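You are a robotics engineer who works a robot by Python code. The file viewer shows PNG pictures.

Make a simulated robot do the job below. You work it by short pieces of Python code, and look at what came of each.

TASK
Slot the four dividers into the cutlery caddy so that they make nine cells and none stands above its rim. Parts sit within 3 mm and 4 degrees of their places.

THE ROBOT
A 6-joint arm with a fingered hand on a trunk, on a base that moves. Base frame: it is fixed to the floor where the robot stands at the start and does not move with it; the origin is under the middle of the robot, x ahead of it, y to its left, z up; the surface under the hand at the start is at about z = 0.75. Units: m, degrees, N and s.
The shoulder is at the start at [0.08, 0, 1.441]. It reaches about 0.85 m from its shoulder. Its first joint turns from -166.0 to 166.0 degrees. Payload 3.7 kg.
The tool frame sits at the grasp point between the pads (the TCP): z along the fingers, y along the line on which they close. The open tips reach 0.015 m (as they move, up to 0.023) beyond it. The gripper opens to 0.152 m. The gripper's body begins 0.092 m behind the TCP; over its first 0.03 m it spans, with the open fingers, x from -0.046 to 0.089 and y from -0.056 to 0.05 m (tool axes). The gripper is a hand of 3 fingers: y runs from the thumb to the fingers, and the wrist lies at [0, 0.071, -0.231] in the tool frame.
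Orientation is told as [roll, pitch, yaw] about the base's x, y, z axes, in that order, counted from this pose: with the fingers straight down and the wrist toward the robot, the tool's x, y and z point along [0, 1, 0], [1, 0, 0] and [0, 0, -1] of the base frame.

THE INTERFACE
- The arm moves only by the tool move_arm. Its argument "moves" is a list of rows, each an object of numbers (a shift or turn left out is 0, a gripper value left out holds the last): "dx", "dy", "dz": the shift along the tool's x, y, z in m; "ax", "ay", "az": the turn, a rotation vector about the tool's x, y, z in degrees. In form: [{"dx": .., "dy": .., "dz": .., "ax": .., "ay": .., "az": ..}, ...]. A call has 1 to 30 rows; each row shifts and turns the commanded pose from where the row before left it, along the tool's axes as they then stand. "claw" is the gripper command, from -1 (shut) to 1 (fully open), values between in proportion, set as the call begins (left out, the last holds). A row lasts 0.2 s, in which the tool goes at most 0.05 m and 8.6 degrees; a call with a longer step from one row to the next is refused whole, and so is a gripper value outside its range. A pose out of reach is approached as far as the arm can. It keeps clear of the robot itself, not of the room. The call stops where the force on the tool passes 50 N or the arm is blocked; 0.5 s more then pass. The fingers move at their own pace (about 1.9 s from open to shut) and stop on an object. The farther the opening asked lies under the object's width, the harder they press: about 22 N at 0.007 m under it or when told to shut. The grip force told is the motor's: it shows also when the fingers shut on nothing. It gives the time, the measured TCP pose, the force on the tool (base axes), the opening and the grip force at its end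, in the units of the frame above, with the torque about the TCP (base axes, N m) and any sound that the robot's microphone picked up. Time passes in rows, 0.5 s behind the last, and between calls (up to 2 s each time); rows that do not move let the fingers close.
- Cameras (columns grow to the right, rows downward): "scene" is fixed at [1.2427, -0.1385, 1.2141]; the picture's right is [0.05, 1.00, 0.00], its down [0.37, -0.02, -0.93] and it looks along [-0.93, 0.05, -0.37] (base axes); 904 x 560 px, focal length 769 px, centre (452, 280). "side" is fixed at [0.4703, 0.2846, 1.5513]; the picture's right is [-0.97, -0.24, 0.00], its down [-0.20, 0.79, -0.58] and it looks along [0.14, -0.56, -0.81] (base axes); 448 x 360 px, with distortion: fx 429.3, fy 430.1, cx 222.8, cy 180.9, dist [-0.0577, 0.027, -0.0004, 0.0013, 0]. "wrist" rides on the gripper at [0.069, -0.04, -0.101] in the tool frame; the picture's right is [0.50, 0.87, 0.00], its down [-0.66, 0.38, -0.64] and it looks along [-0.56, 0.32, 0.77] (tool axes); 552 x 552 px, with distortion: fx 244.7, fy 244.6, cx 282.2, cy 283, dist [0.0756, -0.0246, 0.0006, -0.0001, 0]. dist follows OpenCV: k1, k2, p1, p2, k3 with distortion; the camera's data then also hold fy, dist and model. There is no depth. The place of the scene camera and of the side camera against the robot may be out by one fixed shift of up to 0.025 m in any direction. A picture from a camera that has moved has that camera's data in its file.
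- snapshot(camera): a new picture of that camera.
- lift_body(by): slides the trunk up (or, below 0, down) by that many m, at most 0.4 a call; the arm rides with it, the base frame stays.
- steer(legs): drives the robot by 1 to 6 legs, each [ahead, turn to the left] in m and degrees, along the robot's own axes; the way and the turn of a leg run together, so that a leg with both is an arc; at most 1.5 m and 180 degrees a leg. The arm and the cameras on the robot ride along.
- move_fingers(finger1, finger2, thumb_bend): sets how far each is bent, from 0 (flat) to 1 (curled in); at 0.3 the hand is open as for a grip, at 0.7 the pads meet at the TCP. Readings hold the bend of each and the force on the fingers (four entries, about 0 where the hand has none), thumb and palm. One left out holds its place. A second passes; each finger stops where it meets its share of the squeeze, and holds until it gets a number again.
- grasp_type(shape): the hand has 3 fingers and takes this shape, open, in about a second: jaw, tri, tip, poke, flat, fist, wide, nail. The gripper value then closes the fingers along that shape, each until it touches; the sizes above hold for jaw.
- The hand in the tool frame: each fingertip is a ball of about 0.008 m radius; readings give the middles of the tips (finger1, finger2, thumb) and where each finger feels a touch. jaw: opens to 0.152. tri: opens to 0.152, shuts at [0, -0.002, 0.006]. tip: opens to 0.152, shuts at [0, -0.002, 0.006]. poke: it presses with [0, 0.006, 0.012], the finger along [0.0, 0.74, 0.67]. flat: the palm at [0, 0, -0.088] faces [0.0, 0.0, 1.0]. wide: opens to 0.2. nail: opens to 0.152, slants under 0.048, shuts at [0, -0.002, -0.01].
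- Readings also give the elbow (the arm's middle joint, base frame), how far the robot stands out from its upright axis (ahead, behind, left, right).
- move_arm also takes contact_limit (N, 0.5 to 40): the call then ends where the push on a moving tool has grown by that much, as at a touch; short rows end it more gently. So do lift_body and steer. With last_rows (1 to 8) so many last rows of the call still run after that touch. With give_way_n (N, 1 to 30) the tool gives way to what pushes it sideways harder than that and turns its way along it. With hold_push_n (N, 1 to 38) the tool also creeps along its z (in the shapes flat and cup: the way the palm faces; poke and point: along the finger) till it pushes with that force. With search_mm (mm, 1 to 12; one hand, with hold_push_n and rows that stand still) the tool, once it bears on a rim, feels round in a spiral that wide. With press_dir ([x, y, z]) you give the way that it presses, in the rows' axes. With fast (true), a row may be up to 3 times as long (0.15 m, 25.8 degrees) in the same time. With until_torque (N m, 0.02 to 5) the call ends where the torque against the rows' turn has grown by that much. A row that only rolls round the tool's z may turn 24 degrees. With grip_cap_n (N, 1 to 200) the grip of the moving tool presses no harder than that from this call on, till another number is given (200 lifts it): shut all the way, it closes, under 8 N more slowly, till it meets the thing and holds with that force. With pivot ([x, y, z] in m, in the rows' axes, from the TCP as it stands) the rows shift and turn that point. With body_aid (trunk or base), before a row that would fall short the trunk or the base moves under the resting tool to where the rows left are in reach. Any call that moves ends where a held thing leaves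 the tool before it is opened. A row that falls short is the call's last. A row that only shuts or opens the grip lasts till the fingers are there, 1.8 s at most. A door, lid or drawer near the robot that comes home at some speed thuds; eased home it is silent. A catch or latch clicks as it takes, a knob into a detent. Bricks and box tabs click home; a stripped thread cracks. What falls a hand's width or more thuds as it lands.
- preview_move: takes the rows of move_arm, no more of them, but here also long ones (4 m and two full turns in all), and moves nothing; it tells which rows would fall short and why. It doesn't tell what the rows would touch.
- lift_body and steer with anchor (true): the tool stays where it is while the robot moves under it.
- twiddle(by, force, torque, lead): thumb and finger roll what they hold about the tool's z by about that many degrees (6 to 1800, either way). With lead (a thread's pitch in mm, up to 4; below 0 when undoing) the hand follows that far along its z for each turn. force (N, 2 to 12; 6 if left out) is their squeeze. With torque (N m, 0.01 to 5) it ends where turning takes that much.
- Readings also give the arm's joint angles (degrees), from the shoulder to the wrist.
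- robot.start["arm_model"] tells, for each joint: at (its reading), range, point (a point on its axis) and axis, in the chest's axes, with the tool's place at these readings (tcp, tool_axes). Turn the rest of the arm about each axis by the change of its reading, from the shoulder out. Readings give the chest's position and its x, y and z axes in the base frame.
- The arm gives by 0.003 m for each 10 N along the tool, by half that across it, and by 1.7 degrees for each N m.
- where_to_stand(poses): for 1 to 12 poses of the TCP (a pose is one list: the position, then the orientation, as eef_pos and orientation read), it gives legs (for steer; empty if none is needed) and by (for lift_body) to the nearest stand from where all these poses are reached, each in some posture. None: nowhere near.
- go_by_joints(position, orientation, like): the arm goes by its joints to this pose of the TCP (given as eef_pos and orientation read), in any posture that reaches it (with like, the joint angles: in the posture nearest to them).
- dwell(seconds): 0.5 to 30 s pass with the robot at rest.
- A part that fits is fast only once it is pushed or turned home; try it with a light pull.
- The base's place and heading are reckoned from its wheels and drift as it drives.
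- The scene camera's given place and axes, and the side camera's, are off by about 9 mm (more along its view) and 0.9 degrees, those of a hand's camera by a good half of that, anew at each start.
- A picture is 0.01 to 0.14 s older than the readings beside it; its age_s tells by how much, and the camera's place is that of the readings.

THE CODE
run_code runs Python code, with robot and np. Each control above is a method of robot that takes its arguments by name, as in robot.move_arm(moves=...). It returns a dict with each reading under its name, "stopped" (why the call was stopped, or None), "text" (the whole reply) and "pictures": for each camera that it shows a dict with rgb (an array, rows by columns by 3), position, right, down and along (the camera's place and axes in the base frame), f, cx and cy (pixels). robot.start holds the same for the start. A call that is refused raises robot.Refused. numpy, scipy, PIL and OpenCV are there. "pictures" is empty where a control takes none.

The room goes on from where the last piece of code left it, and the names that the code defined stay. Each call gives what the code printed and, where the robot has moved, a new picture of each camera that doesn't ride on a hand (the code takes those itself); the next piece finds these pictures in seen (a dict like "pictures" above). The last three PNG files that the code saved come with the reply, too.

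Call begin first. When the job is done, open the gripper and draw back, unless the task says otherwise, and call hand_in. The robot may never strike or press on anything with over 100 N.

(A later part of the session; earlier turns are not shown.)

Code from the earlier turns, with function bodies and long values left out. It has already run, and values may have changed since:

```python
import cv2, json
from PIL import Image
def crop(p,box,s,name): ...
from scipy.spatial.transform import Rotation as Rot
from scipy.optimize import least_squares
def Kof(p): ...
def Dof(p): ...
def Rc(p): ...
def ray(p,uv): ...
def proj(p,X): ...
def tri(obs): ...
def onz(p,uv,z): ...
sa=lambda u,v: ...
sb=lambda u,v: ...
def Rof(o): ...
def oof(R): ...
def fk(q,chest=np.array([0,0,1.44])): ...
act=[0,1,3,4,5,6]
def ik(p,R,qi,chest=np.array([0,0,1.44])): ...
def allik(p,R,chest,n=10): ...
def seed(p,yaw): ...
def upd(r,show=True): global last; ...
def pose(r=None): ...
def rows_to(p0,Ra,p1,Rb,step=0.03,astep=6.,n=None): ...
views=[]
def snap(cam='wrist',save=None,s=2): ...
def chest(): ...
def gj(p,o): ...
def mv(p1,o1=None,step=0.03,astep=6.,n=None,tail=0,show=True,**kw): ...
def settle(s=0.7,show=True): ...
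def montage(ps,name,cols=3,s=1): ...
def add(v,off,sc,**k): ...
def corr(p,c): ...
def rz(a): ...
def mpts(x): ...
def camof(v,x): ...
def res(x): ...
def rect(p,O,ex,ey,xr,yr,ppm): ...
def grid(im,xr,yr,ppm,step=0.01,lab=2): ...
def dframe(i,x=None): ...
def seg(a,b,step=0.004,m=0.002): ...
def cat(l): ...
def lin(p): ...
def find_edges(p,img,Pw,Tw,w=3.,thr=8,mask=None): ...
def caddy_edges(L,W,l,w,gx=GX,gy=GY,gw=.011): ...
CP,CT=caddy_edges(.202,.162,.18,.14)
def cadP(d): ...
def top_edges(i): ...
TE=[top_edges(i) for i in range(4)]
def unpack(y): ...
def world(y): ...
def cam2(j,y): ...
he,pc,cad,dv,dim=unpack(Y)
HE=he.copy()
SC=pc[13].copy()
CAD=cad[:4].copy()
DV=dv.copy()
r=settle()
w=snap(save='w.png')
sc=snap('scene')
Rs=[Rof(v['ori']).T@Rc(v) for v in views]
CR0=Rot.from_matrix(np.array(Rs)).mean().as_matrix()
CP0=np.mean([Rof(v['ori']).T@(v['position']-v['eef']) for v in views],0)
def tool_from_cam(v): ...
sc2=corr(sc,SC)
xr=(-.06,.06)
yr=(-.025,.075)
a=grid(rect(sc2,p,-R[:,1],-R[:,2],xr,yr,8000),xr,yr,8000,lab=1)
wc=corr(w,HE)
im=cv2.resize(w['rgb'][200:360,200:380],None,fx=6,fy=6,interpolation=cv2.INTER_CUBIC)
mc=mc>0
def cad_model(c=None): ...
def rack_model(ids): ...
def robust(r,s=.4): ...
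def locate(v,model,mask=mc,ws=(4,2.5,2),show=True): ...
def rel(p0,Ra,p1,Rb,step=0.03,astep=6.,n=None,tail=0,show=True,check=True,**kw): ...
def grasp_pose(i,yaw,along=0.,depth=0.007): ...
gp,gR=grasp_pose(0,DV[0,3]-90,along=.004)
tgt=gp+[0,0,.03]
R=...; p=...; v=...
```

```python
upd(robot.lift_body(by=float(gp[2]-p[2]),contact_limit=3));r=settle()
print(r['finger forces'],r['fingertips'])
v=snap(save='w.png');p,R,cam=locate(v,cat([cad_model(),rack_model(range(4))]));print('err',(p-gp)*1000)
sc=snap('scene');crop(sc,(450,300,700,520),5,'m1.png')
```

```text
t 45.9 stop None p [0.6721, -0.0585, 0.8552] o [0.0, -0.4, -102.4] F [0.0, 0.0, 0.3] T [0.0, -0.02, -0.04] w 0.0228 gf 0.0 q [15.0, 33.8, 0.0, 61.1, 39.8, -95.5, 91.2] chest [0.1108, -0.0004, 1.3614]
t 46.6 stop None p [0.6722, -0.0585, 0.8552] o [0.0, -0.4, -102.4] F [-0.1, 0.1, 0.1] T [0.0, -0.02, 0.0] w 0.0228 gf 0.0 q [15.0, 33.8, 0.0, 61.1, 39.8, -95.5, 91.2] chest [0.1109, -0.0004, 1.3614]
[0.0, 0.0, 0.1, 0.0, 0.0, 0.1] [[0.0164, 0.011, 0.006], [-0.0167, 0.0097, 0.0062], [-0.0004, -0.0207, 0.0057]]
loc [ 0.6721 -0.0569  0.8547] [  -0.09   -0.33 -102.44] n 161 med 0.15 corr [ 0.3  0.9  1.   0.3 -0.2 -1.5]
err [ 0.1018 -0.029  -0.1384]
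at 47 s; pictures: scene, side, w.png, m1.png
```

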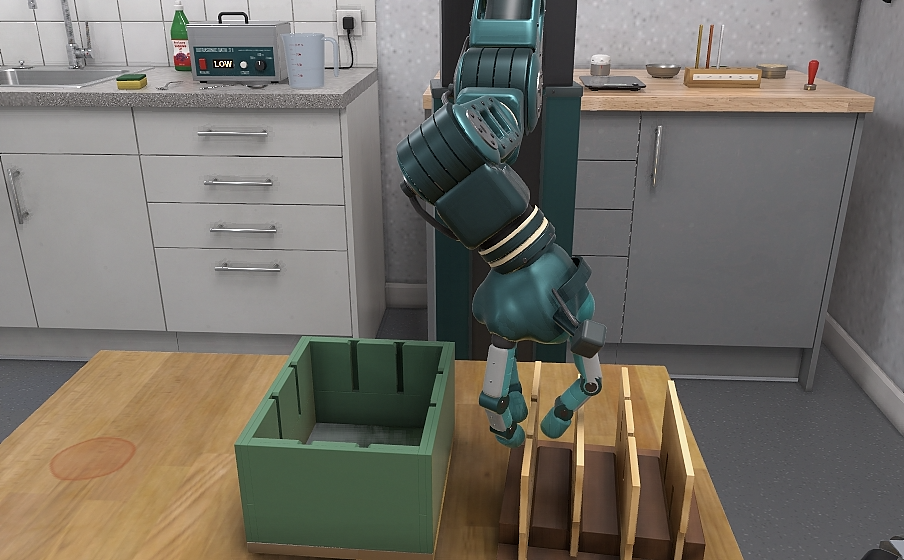

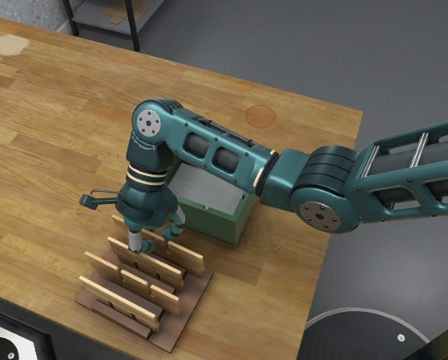

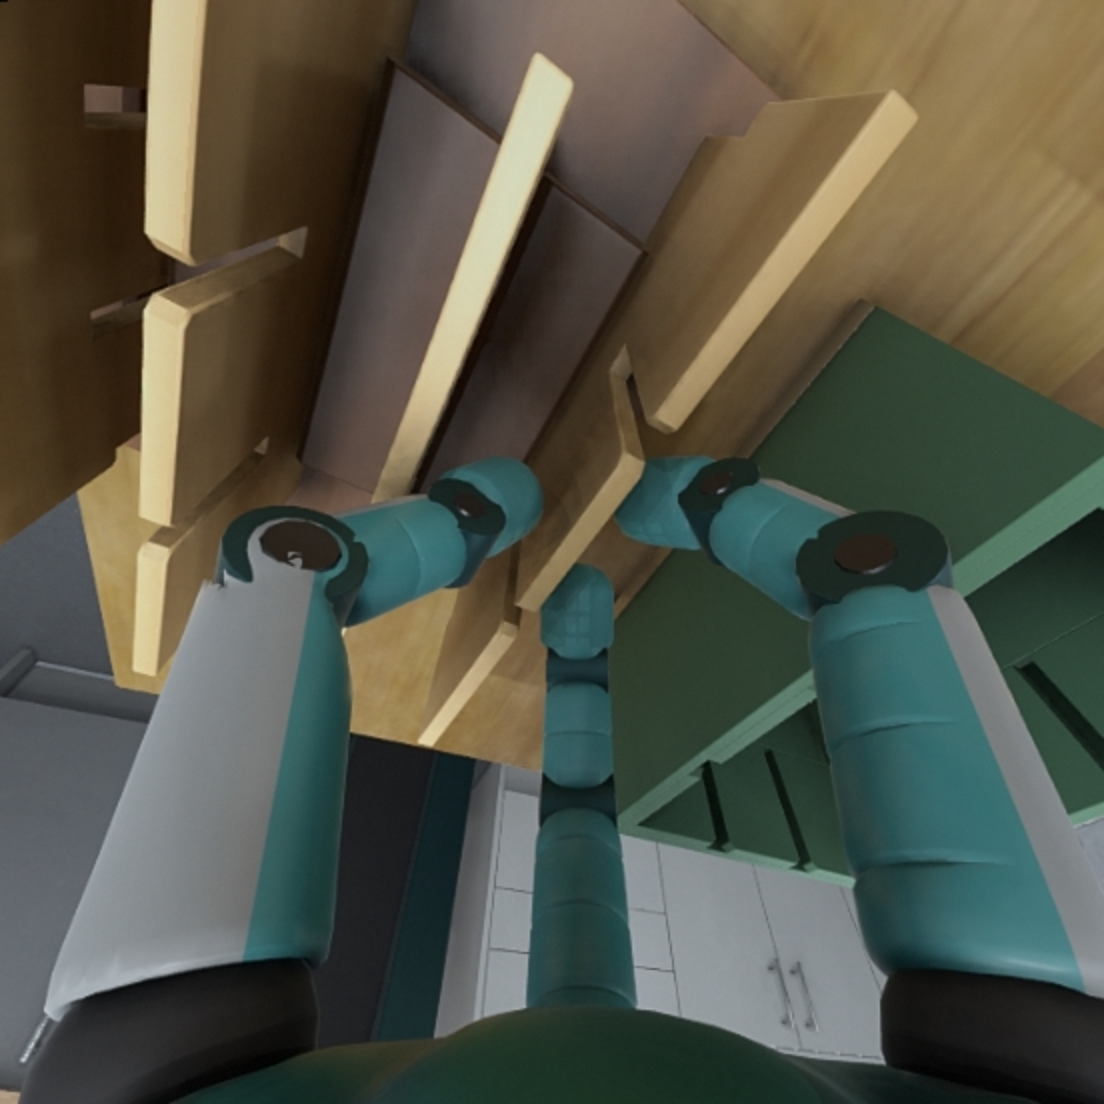

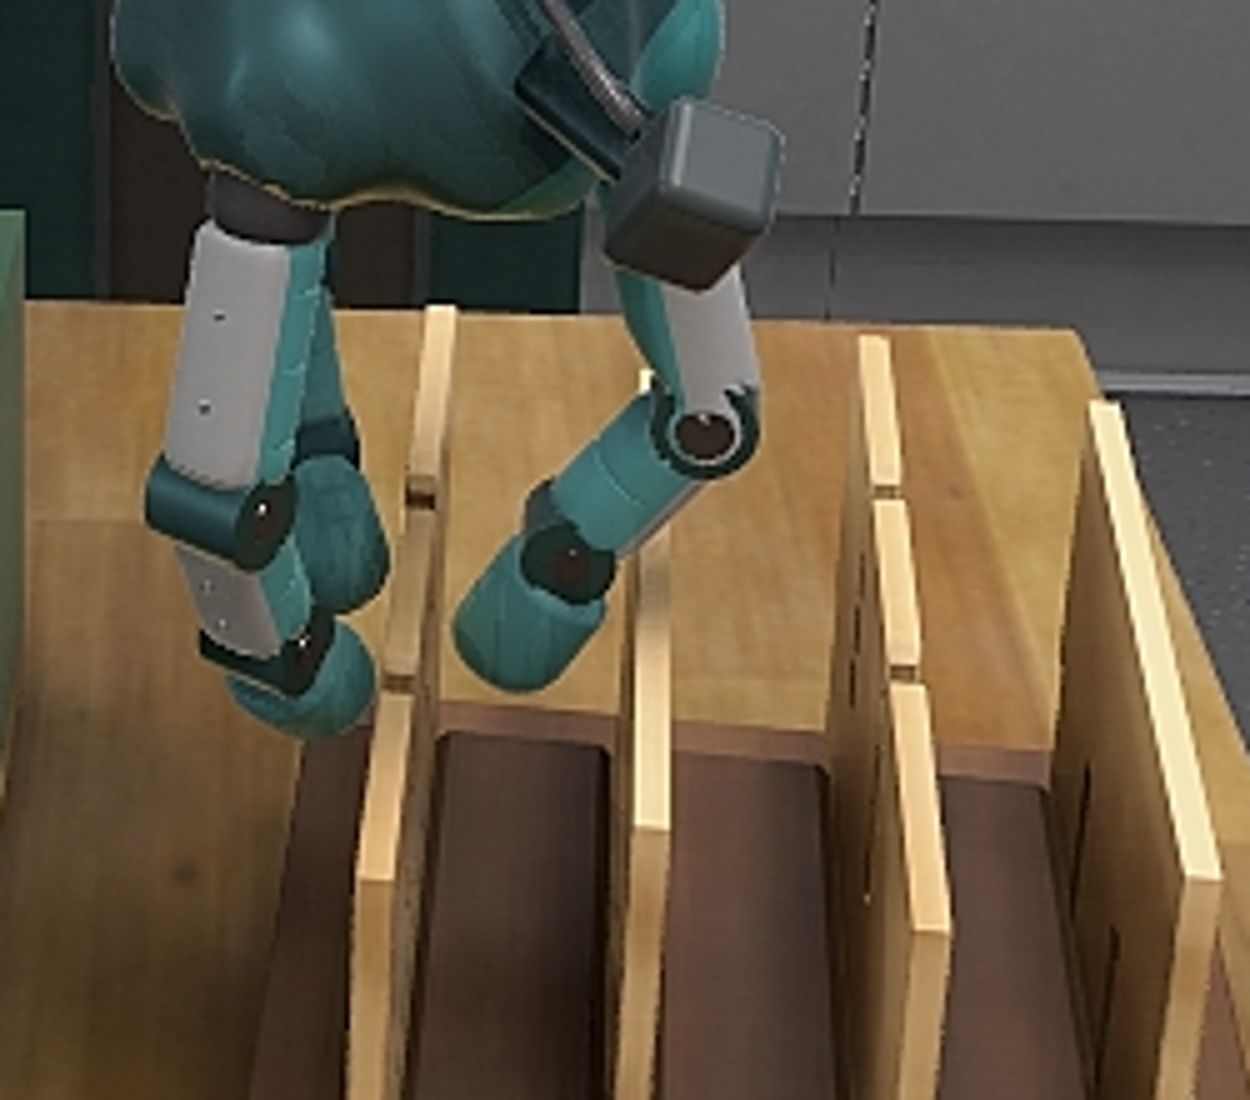

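```python
upd(robot.move_arm(moves=[dict(dx=0.)]*4,claw=-1));r=settle()
print(r['text'])
v=snap(save='w.png');p,R,cam=locate(v,cat([cad_model(),rack_model(range(1,4))]))
sc=snap('scene');crop(sc,(450,300,700,520),5,'m1.png')
```

```text
t 48.3 stop None p [0.6721, -0.0583, 0.8548] o [0.0, -0.4, -102.4] F [0.3, 0.0, 0.5] T [0.03, -0.01, 0.02] w 0.0073 gf 22.2 q [15.0, 33.8, 0.0, 61.0, 39.8, -95.4, 91.2] chest [0.111, -0.0003, 1.3614]
t 49.0 stop None p [0.6722, -0.0584, 0.8549] o [0.0, -0.4, -102.4] F [0.0, -0.7, 0.0] T [0.0, 0.02, 0.04] w 0.0073 gf 21.7 q [15.0, 33.8, 0.0, 61.0, 39.8, -95.4, 91.2] chest [0.111, -0.0004, 1.3614]
time_s: 49.0
eef_pos: [0.6722, -0.0584, 0.8549]
orientation: [0.0, -0.4, -102.4]
contact_force: [0.0, -0.7, 0.0]
mean force: [0.13, 0.63, -0.26]
wrist_torque: [0.0, 0.02, 0.04]
gripper_width: 0.0073
grasp_force: 21.7
shape: jaw
bend: [0.72, 0.71, 0.67]
finger forces: [0.0, 22.3, 0.1, 0.0, 22.0, 0.1]
fingertips: [[0.0066, 0.0031, 0.0029], [-0.0049, 0.0027, 0.0051], [-0.0002, -0.0125, 0.0062]]
touch: [-, [-0.0036, 0.0, 0.0048], [0.0005, -0.0077, 0.0062]]
joint angles: [15.0, 33.8, 0.0, 61.0, 39.8, -95.4, 91.2]
elbow: [0.403, -0.0595, 1.0972]
trunk travel left (down, up): [-0.721, 0.119]
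robot x, y, heading: [0.1105, -0.0022, 0.1]
stands out: [0.665, 0.268, 0.304, 0.304]
chest position: [0.111, -0.0004, 1.3614]
chest axes: [[1.0, 0.0011, -0.0001], [-0.0011, 1.0, 0.0], [0.0001, 0.0, 1.0]]
loc [ 0.6721 -0.0568  0.8543] [  -0.11   -0.31 -102.43] n 117 med 0.14 corr [ 0.3  0.9  1.   0.2 -0.3 -1.2]
at 49 s; pictures: scene, side, w.png, m1.png
```

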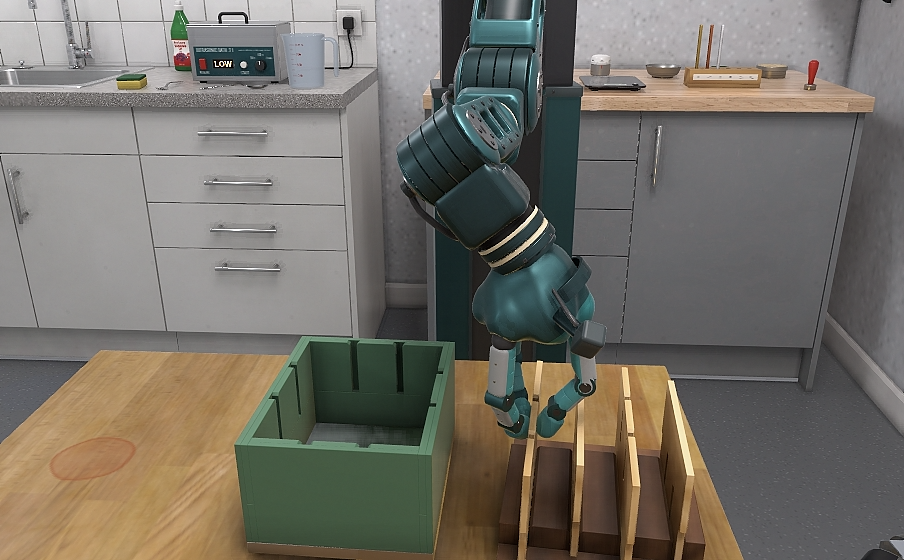

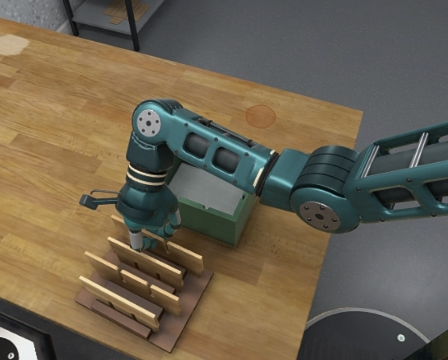

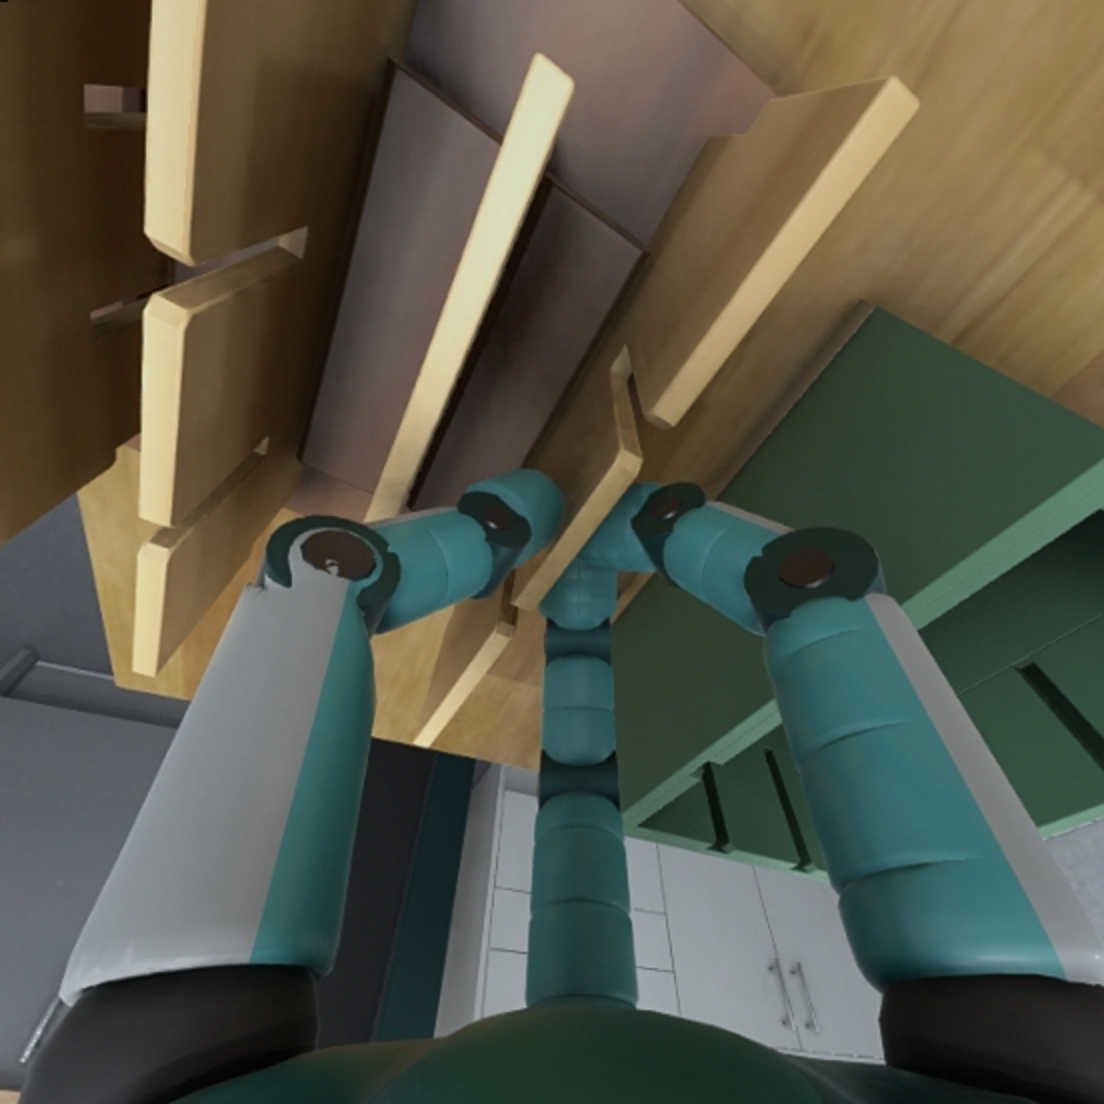

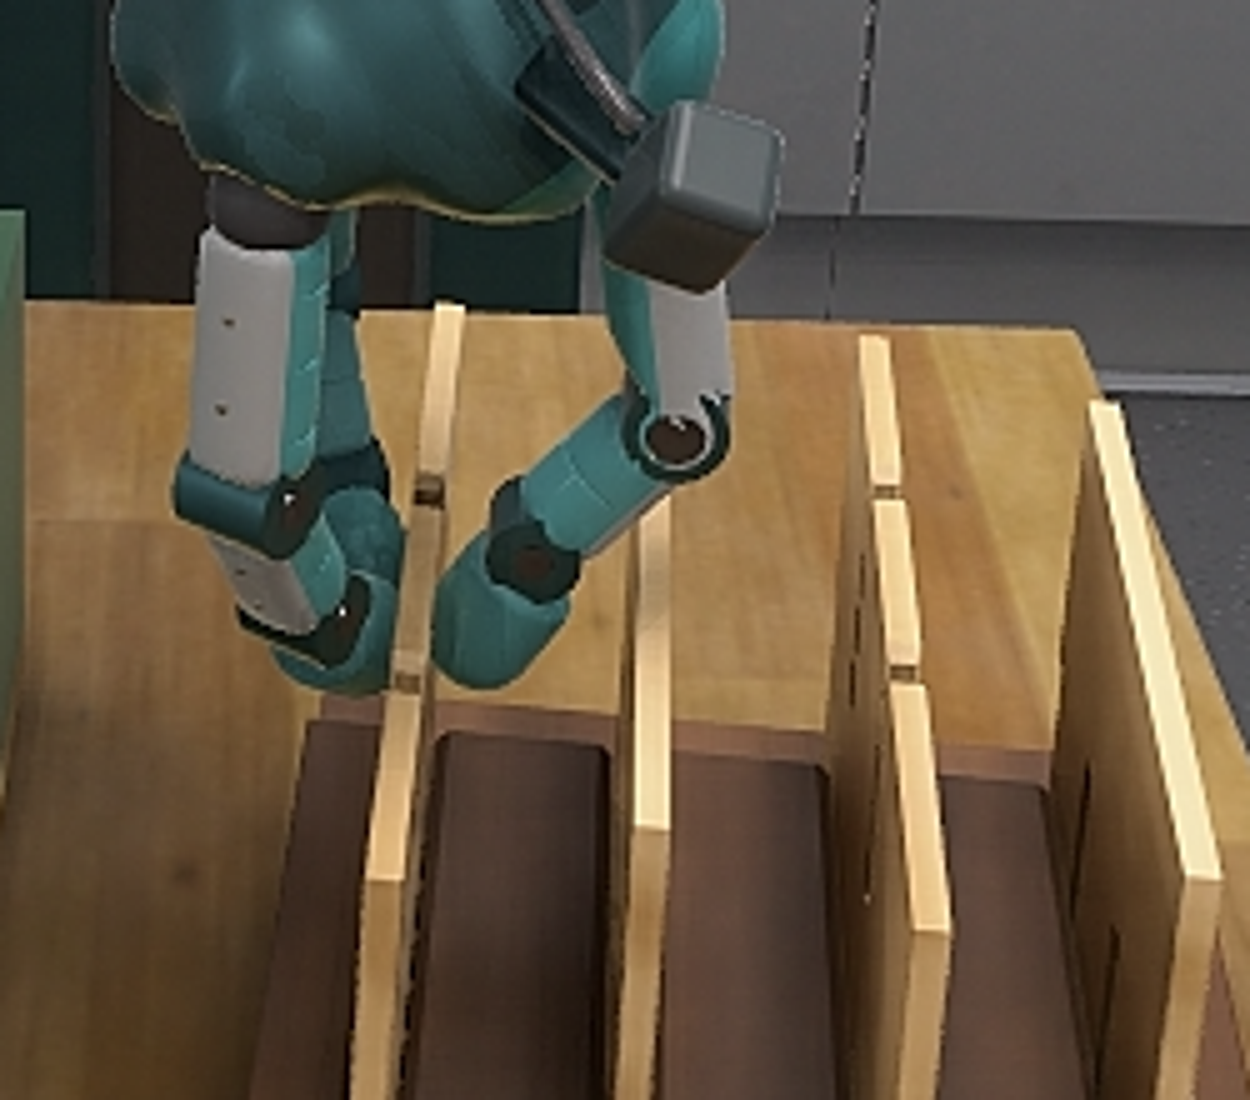

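```python
def fing(r=None):
    r=r or last
    print('bend',r['bend'],'ff',r['finger forces'],'tips',r['fingertips'],'touch',r.get('touch'),'meanF',r.get('mean force'))
upd(robot.lift_body(by=0.008,contact_limit=6));r=settle();fing()
v=snap(save='w.png')
sc=snap('scene');crop(sc,(450,300,700,520),5,'m1.png')
```

```text
t 50.1 stop None p [0.6727, -0.0567, 0.8622] o [0.0, -0.4, -102.4] F [-0.4, 0.1, -0.4] T [0.01, -0.01, 0.0] w 0.0073 gf 21.9 q [15.0, 33.7, 0.0, 62.0, 39.9, -96.1, 91.8] chest [0.1121, -0.0004, 1.3671]
t 50.8 stop None p [0.673, -0.0567, 0.8625] o [0.0, -0.4, -102.4] F [0.7, 0.4, -1.2] T [0.03, -0.03, 0.01] w 0.0073 gf 21.7 q [15.0, 33.7, 0.0, 62.0, 39.8, -96.1, 91.8] chest [0.1122, -0.0005, 1.3671]
bend [0.72, 0.71, 0.67] ff [0.0, 22.5, 0.0, 0.0, 22.1, 0.0] tips [[0.0066, 0.0031, 0.0029], [-0.0049, 0.0027, 0.0051], [-0.0002, -0.0125, 0.0062]] touch [None, [-0.0031, 0.0006, 0.0052], [0.0005, -0.009, 0.0062]] meanF [0.09, 0.08, -0.53]
at 51 s; pictures: scene, side, w.png, m1.png
```

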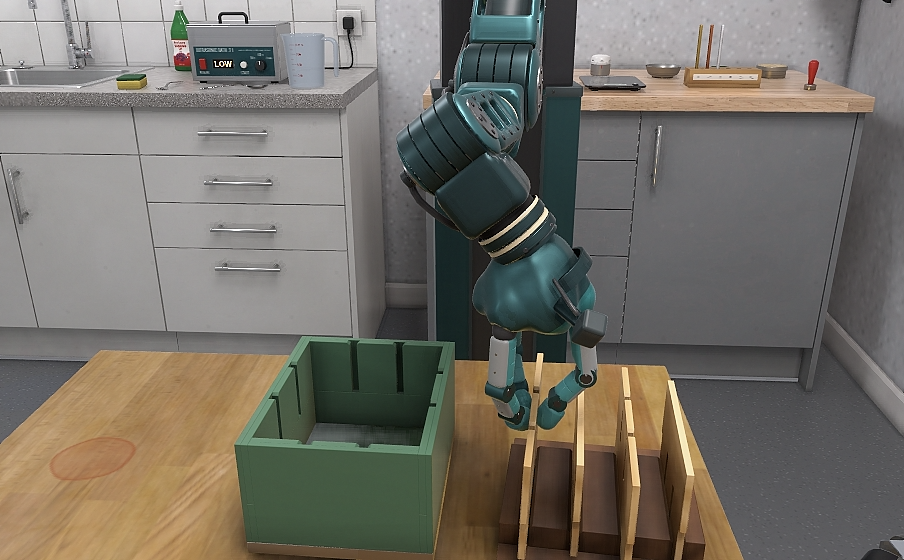

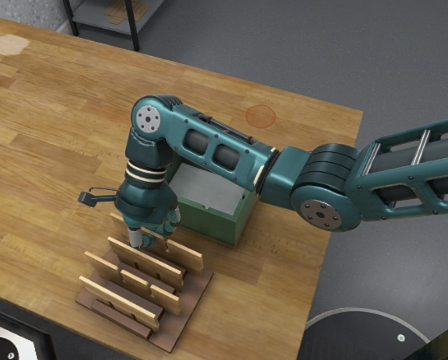

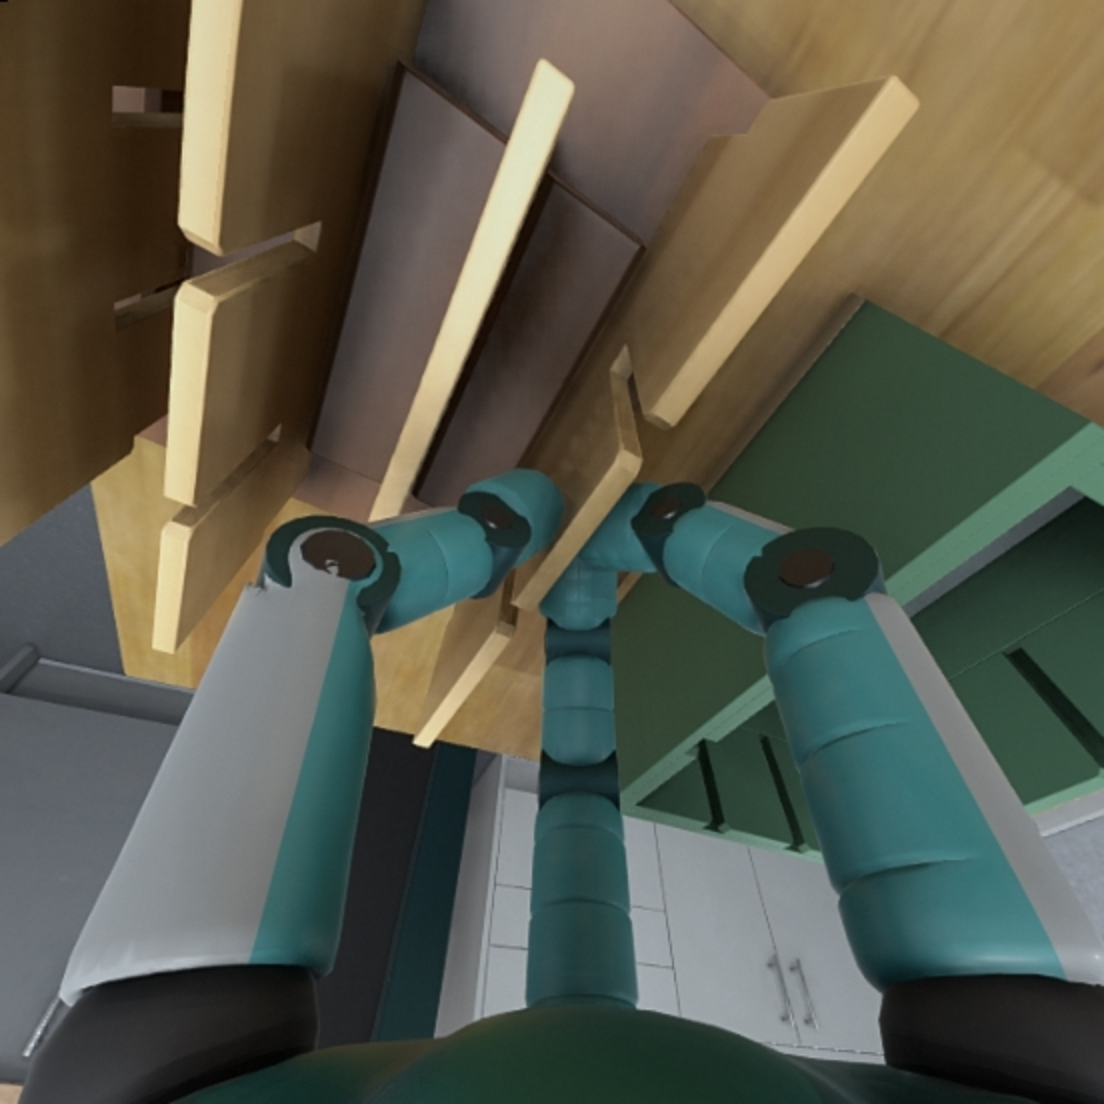

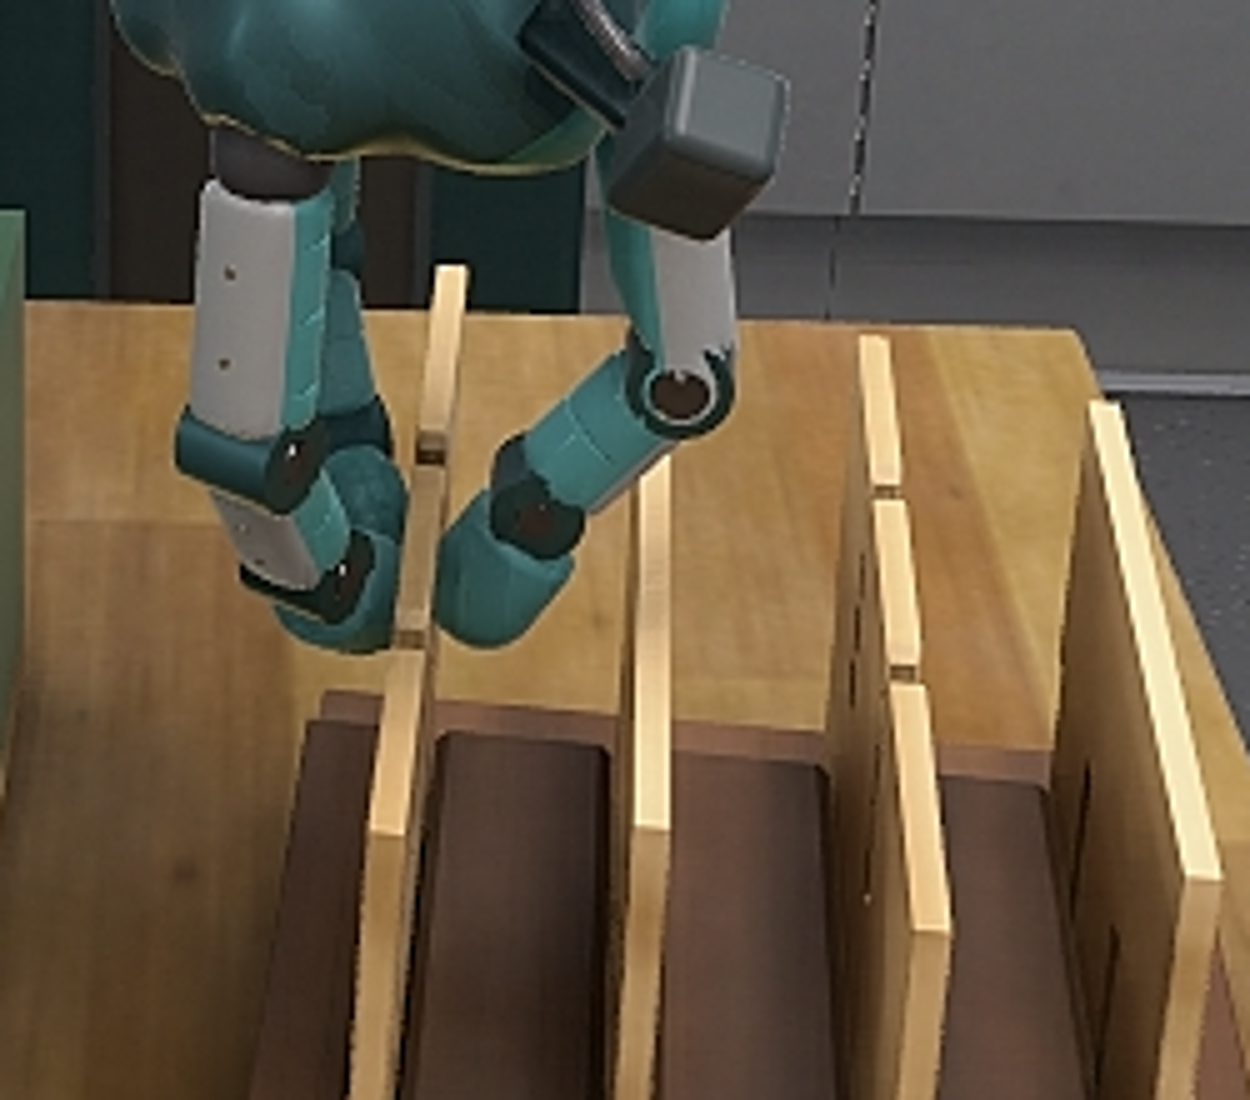

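```python
upd(robot.lift_body(by=0.035,contact_limit=6));fing()
upd(robot.lift_body(by=0.07));r=settle(1.0);fing()
v=snap(save='w.png')
sc=snap('scene');crop(sc,(430,200,700,470),4,'m1.png')
sd=snap('side')
```

```text
t 53.5 stop None p [0.6714, -0.0565, 0.8966] o [0.0, -0.4, -102.4] F [-0.7, 0.1, -1.4] T [0.02, -0.02, -0.01] w 0.0073 gf 22.1 q [15.0, 33.7, 0.0, 61.7, 39.8, -95.9, 91.6] chest [0.1123, -0.0, 1.4028]
bend [0.72, 0.71, 0.67] ff [0.0, 22.7, 0.1, 0.1, 22.3, 0.1] tips [[0.0066, 0.0031, 0.0029], [-0.0049, 0.0027, 0.0051], [-0.0002, -0.0125, 0.0062]] touch [None, [-0.0037, -0.0003, 0.0052], [0.0, -0.0086, 0.0063]] meanF None
t 54.9 stop None p [0.6717, -0.0566, 0.9673] o [0.0, -0.4, -102.4] F [0.3, 0.1, -0.5] T [0.0, -0.02, -0.01] w 0.0073 gf 22.3 q [15.0, 33.6, 0.0, 61.9, 39.8, -95.9, 91.6] chest [0.1107, -0.0008, 1.4731]
t 55.9 stop None p [0.6719, -0.0566, 0.9677] o [0.0, -0.4, -102.4] F [-0.9, -0.2, 0.2] T [0.01, 0.02, 0.03] w 0.0073 gf 22.2 q [15.0, 33.6, 0.0, 61.9, 39.8, -96.0, 91.7] chest [0.1107, -0.0008, 1.4731]
bend [0.72, 0.71, 0.67] ff [0.0, 22.6, 0.1, 0.1, 22.3, 0.1] tips [[0.0066, 0.0031, 0.0029], [-0.0049, 0.0027, 0.0051], [-0.0002, -0.0125, 0.0062]] touch [None, [-0.0034, 0.0001, 0.005], [0.0001, -0.0083, 0.0067]] meanF [0.14, -0.26, -0.6]
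at 56 s; pictures: scene, side, w.png, m1.png
```

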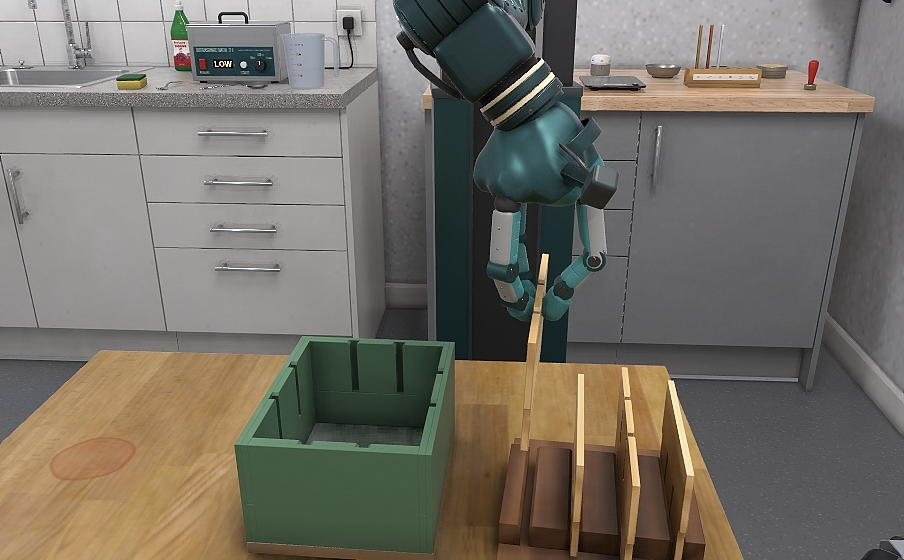

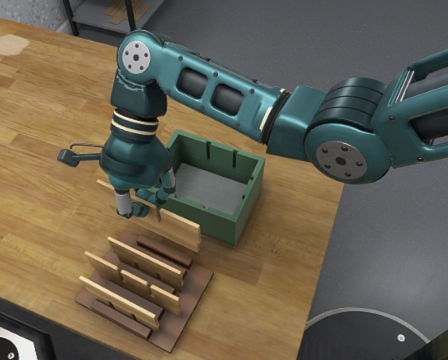

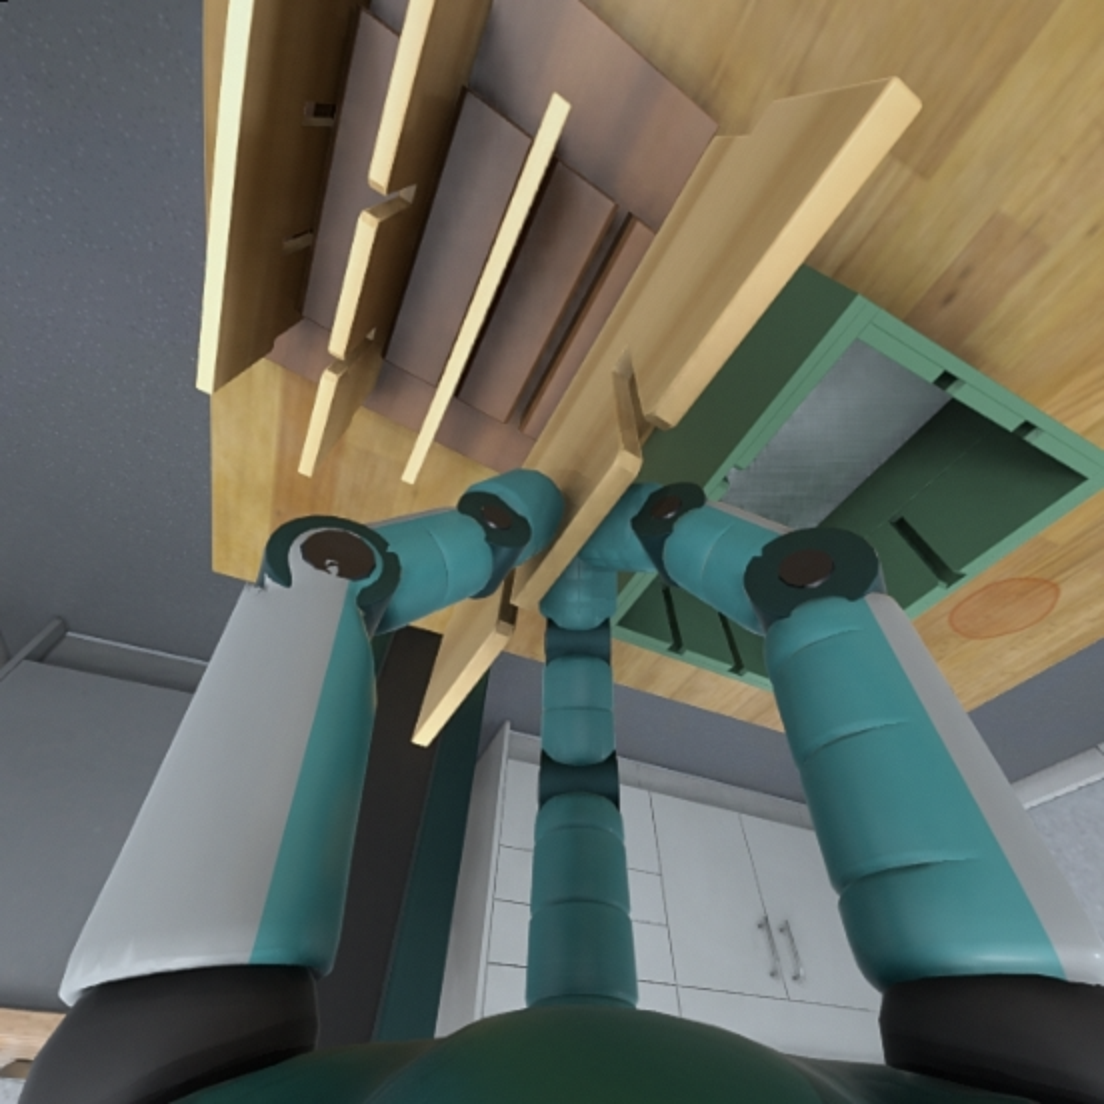

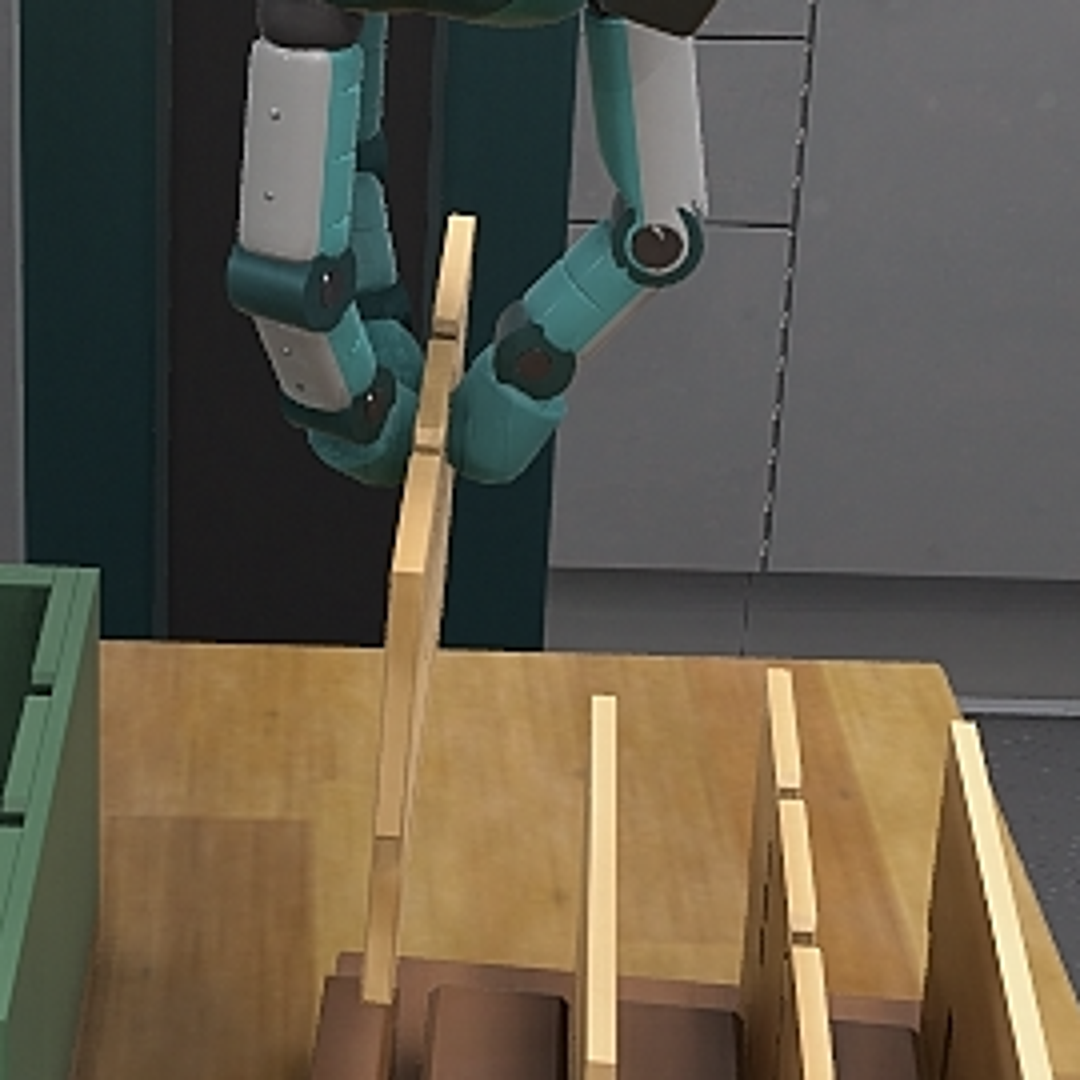

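```python
WC=np.array([0,0.071,-0.231])
p0,Ra=pose();pe=np.array([0.628,-0.181,1.005]);Re=Rof([0,0,81.4])
def flip_path(p0,Ra,pe,Re,T=17,out=0.05,dz=0.0,N=56):
    W0=p0+Ra@WC;W1=pe+Re@WC;y0=oof(Ra)[2];y1=oof(Re)[2];path=[]
    for s in np.linspace(0,1,N+1):
        b=np.sin(np.pi*s);yaw=y0+(y1-y0)*s
        W=W0+(W1-W0)*s;az=np.arctan2(W[1],W[0]-.19);u=np.array([np.cos(az),np.sin(az),0])
        W=W+u*out*b+[0,0,dz*b]
        R=Rot.from_rotvec(np.cross(u,[0,0,1])*np.radians(T)*b).as_matrix()@Rof([0,0,yaw])
        path.append((W-R@WC,R))
    return path
def check(path):
    q=np.array(last['joint angles']);o=[]
    for p,R in path:
        q,e=ik(p,R,q,chest());low=min((p+R@[x,-.004,.09])[2] for x in (-.1,.1));o.append(np.r_[p,q[act],e,low])
    return np.array(o)
path=flip_path(p0,Ra,pe,Re,T=22,out=0.05,dz=0.02);print(np.round(check(path)[::4],3))
```

```text
[[   0.672   -0.055    0.968   14.813   33.722   61.74    40.198  -95.741   91.673    0.       0.878]
 [   0.685   -0.06     0.974   14.746   35.836   59.369   38.988 -100.126   78.222    0.       0.877]
 [   0.696   -0.069    0.98    14.68    37.901   56.968   35.593 -104.108   64.523    0.       0.876]
 [   0.705   -0.08     0.984   14.615   39.783   54.752   30.228 -107.411   50.677    0.       0.878]
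 [   0.712   -0.094    0.988   14.551   41.342   52.977   23.269 -109.91    36.839    0.       0.884]
 [   0.717   -0.109    0.991   14.487   42.441   51.904   15.174 -111.654   23.134    0.       0.892]
 [   0.718   -0.125    0.994   14.422   42.968   51.751    6.386 -112.787    9.561    0.       0.903]
 [   0.715   -0.14     0.997   14.357   42.865   52.636   -2.716 -113.423   -4.037    0.       0.909]
 [   0.709   -0.154    1.      14.291   42.137   54.534  -11.785 -113.54   -17.883    0.       0.904]
 [   0.7     -0.166    1.003   14.224   40.853   57.299  -20.428 -112.984  -32.121    0.       0.9  ]
 [   0.688   -0.176    1.005   14.156   39.115   60.717  -28.154 -111.581  -46.72     0.       0.898]
 [   0.674   -0.182    1.007   14.085   37.04    64.555  -34.415 -109.272  -61.49     0.       0.899]
 [   0.659   -0.186    1.007   14.012   34.742   68.598  -38.722 -106.206  -76.19     0.       0.903]
 [   0.644   -0.185    1.007   13.936   32.331   72.665  -40.757 -102.728  -90.629    0.       0.909]
 [   0.628   -0.181    1.005   13.858   29.908   76.604  -40.431  -99.29  -104.686    0.       0.915]]
at 56 s; pictures: none, as the robot has not moved
```

```python
mv([0.672,-0.075,1.0],[0,0,-102.4],step=0.01);settle();fing()
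p0,Ra=pose()
path=flip_path(p0,Ra,pe,Re,T=25,out=0.05,dz=0.012,N=58);o=check(path);print(np.round(o[::4],3),o[:,-1].min(),o[:,7].min())
def path_rows(path):
    rows=[]
    for (a,Ra_),(b,Rb_) in zip(path[:-1],path[1:]): rows+=rows_to(a,Ra_,b,Rb_,n=1)
    return rows
rows=path_rows(path)
print(robot.preview_move(moves=path_rows(path[::2]))['text'])
```

```text
t 57.2 stop None p [0.6711, -0.076, 0.9994] o [-0.1, 0.2, -102.4] F [-0.1, -0.2, -0.3] T [0.0, 0.01, 0.04] w 0.0073 gf 22.1 q [17.3, 34.9, 0.0, 66.4, 41.0, -101.8, 93.7] chest [0.1107, -0.0011, 1.4731]
t 57.9 stop None p [0.6712, -0.0759, 0.9993] o [-0.1, 0.1, -102.4] F [0.4, 0.1, -0.8] T [0.01, -0.01, 0.02] w 0.0073 gf 22.0 q [17.3, 34.9, 0.0, 66.3, 41.0, -101.8, 93.7] chest [0.1108, -0.0009, 1.4731]
bend [0.72, 0.71, 0.67] ff [0.0, 22.9, 0.0, 0.0, 22.2, 0.1] tips [[0.0066, 0.0031, 0.0029], [-0.0049, 0.0027, 0.0051], [-0.0002, -0.0125, 0.0062]] touch [None, [-0.0033, -0.0005, 0.0052], [-0.0002, -0.008, 0.0065]] meanF [0.26, 0.12, -0.6]
[[   0.672   -0.076    0.999   17.255   34.901   66.298   40.842 -101.672   93.585    0.       0.909]
 [   0.686   -0.082    1.001   17.03    36.821   63.36    39.383 -104.768   79.679    0.       0.903]
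 [   0.699   -0.09     1.002   16.806   38.706   60.4     35.789 -107.489   65.487    0.       0.898]
 [   0.71    -0.101    1.003   16.581   40.444   57.618   30.322 -109.54    51.253    0.       0.896]
 [   0.719   -0.113    1.004   16.355   41.91    55.247   23.414 -110.812   37.261    0.       0.899]
 [   0.725   -0.127    1.004   16.128   42.98    53.538   15.554 -111.405   23.729    0.       0.905]
 [   0.728   -0.141    1.005   15.9     43.54    52.72     7.175 -111.554   10.689    0.       0.914]
 [   0.727   -0.154    1.006   15.669   43.517   52.942   -1.401 -111.483   -2.044    0.       0.921]
 [   0.722   -0.166    1.007   15.436   42.896   54.23    -9.923 -111.27   -14.792    0.       0.913]
 [   0.713   -0.176    1.008   15.201   41.725   56.476  -18.128 -110.812  -27.862    0.       0.906]
 [   0.702   -0.184    1.009   14.963   40.091   59.485  -25.678 -109.901  -41.406    0.       0.901]
 [   0.687   -0.189    1.009   14.722   38.105   63.026  -32.138 -108.356  -55.381    0.       0.899]
 [   0.671   -0.191    1.009   14.477   35.874   66.876  -37.045 -106.152  -69.596    0.       0.901]
 [   0.654   -0.189    1.008   14.229   33.503   70.838  -40.015 -103.468  -83.813    0.       0.905]
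 [   0.637   -0.185    1.006   13.976   31.085   74.75   -40.837 -100.645  -97.821    0.       0.912]] 0.8962899483938239 -111.55394249324243
every row is in reach
fingertips at the last pose, as now bent (base frame): [[0.623, -0.176, 1.002], [0.633, -0.178, 1.0], [0.626, -0.193, 0.999]]
at 58 s; pictures: scene, side
```

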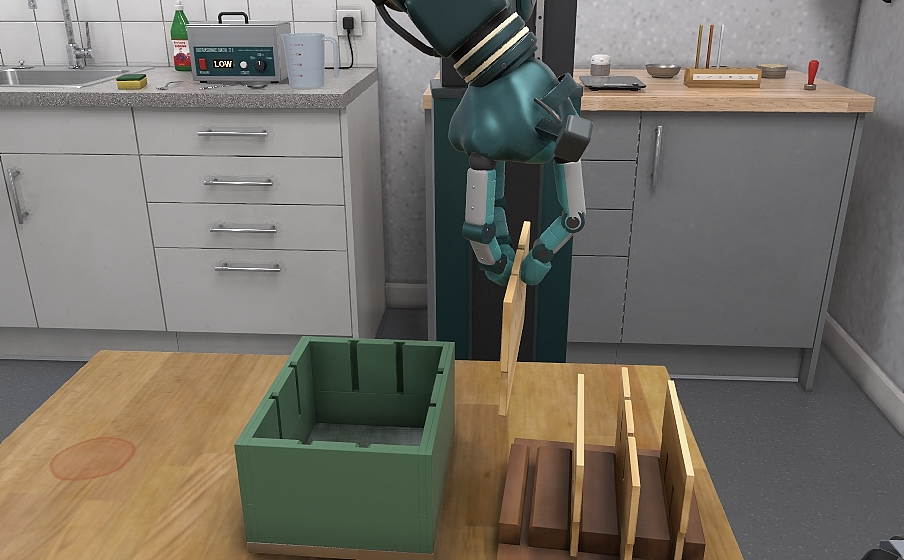

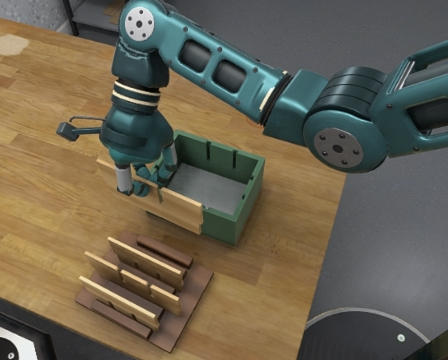

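```python
upd(robot.move_arm(moves=rows[:29]));fing();print(path[29][0],oof(path[29][1]))
v=snap(save='w.png')
```

```text
t 64.1 stop None p [0.7268, -0.1561, 1.007] o [-2.6, -24.8, -9.8] F [-0.2, 0.2, -1.4] T [0.01, -0.01, 0.02] w 0.0077 gf 21.9 q [15.6, 43.7, 0.0, 52.8, -3.7, -111.5, -5.4] chest [0.1108, -0.0009, 1.4731]
bend [0.72, 0.71, 0.67] ff [0.0, 24.0, 0.0, 0.1, 23.3, 0.0] tips [[0.0066, 0.0031, 0.0029], [-0.0049, 0.0027, 0.0051], [-0.0002, -0.0125, 0.0062]] touch [None, [-0.0033, -0.0001, 0.0045], [0.0006, -0.0083, 0.0066]] meanF None
[ 0.7262 -0.157   1.0058] [ -2.4029 -24.8916  -9.9696]
at 64 s; pictures: scene, side, w.png
```

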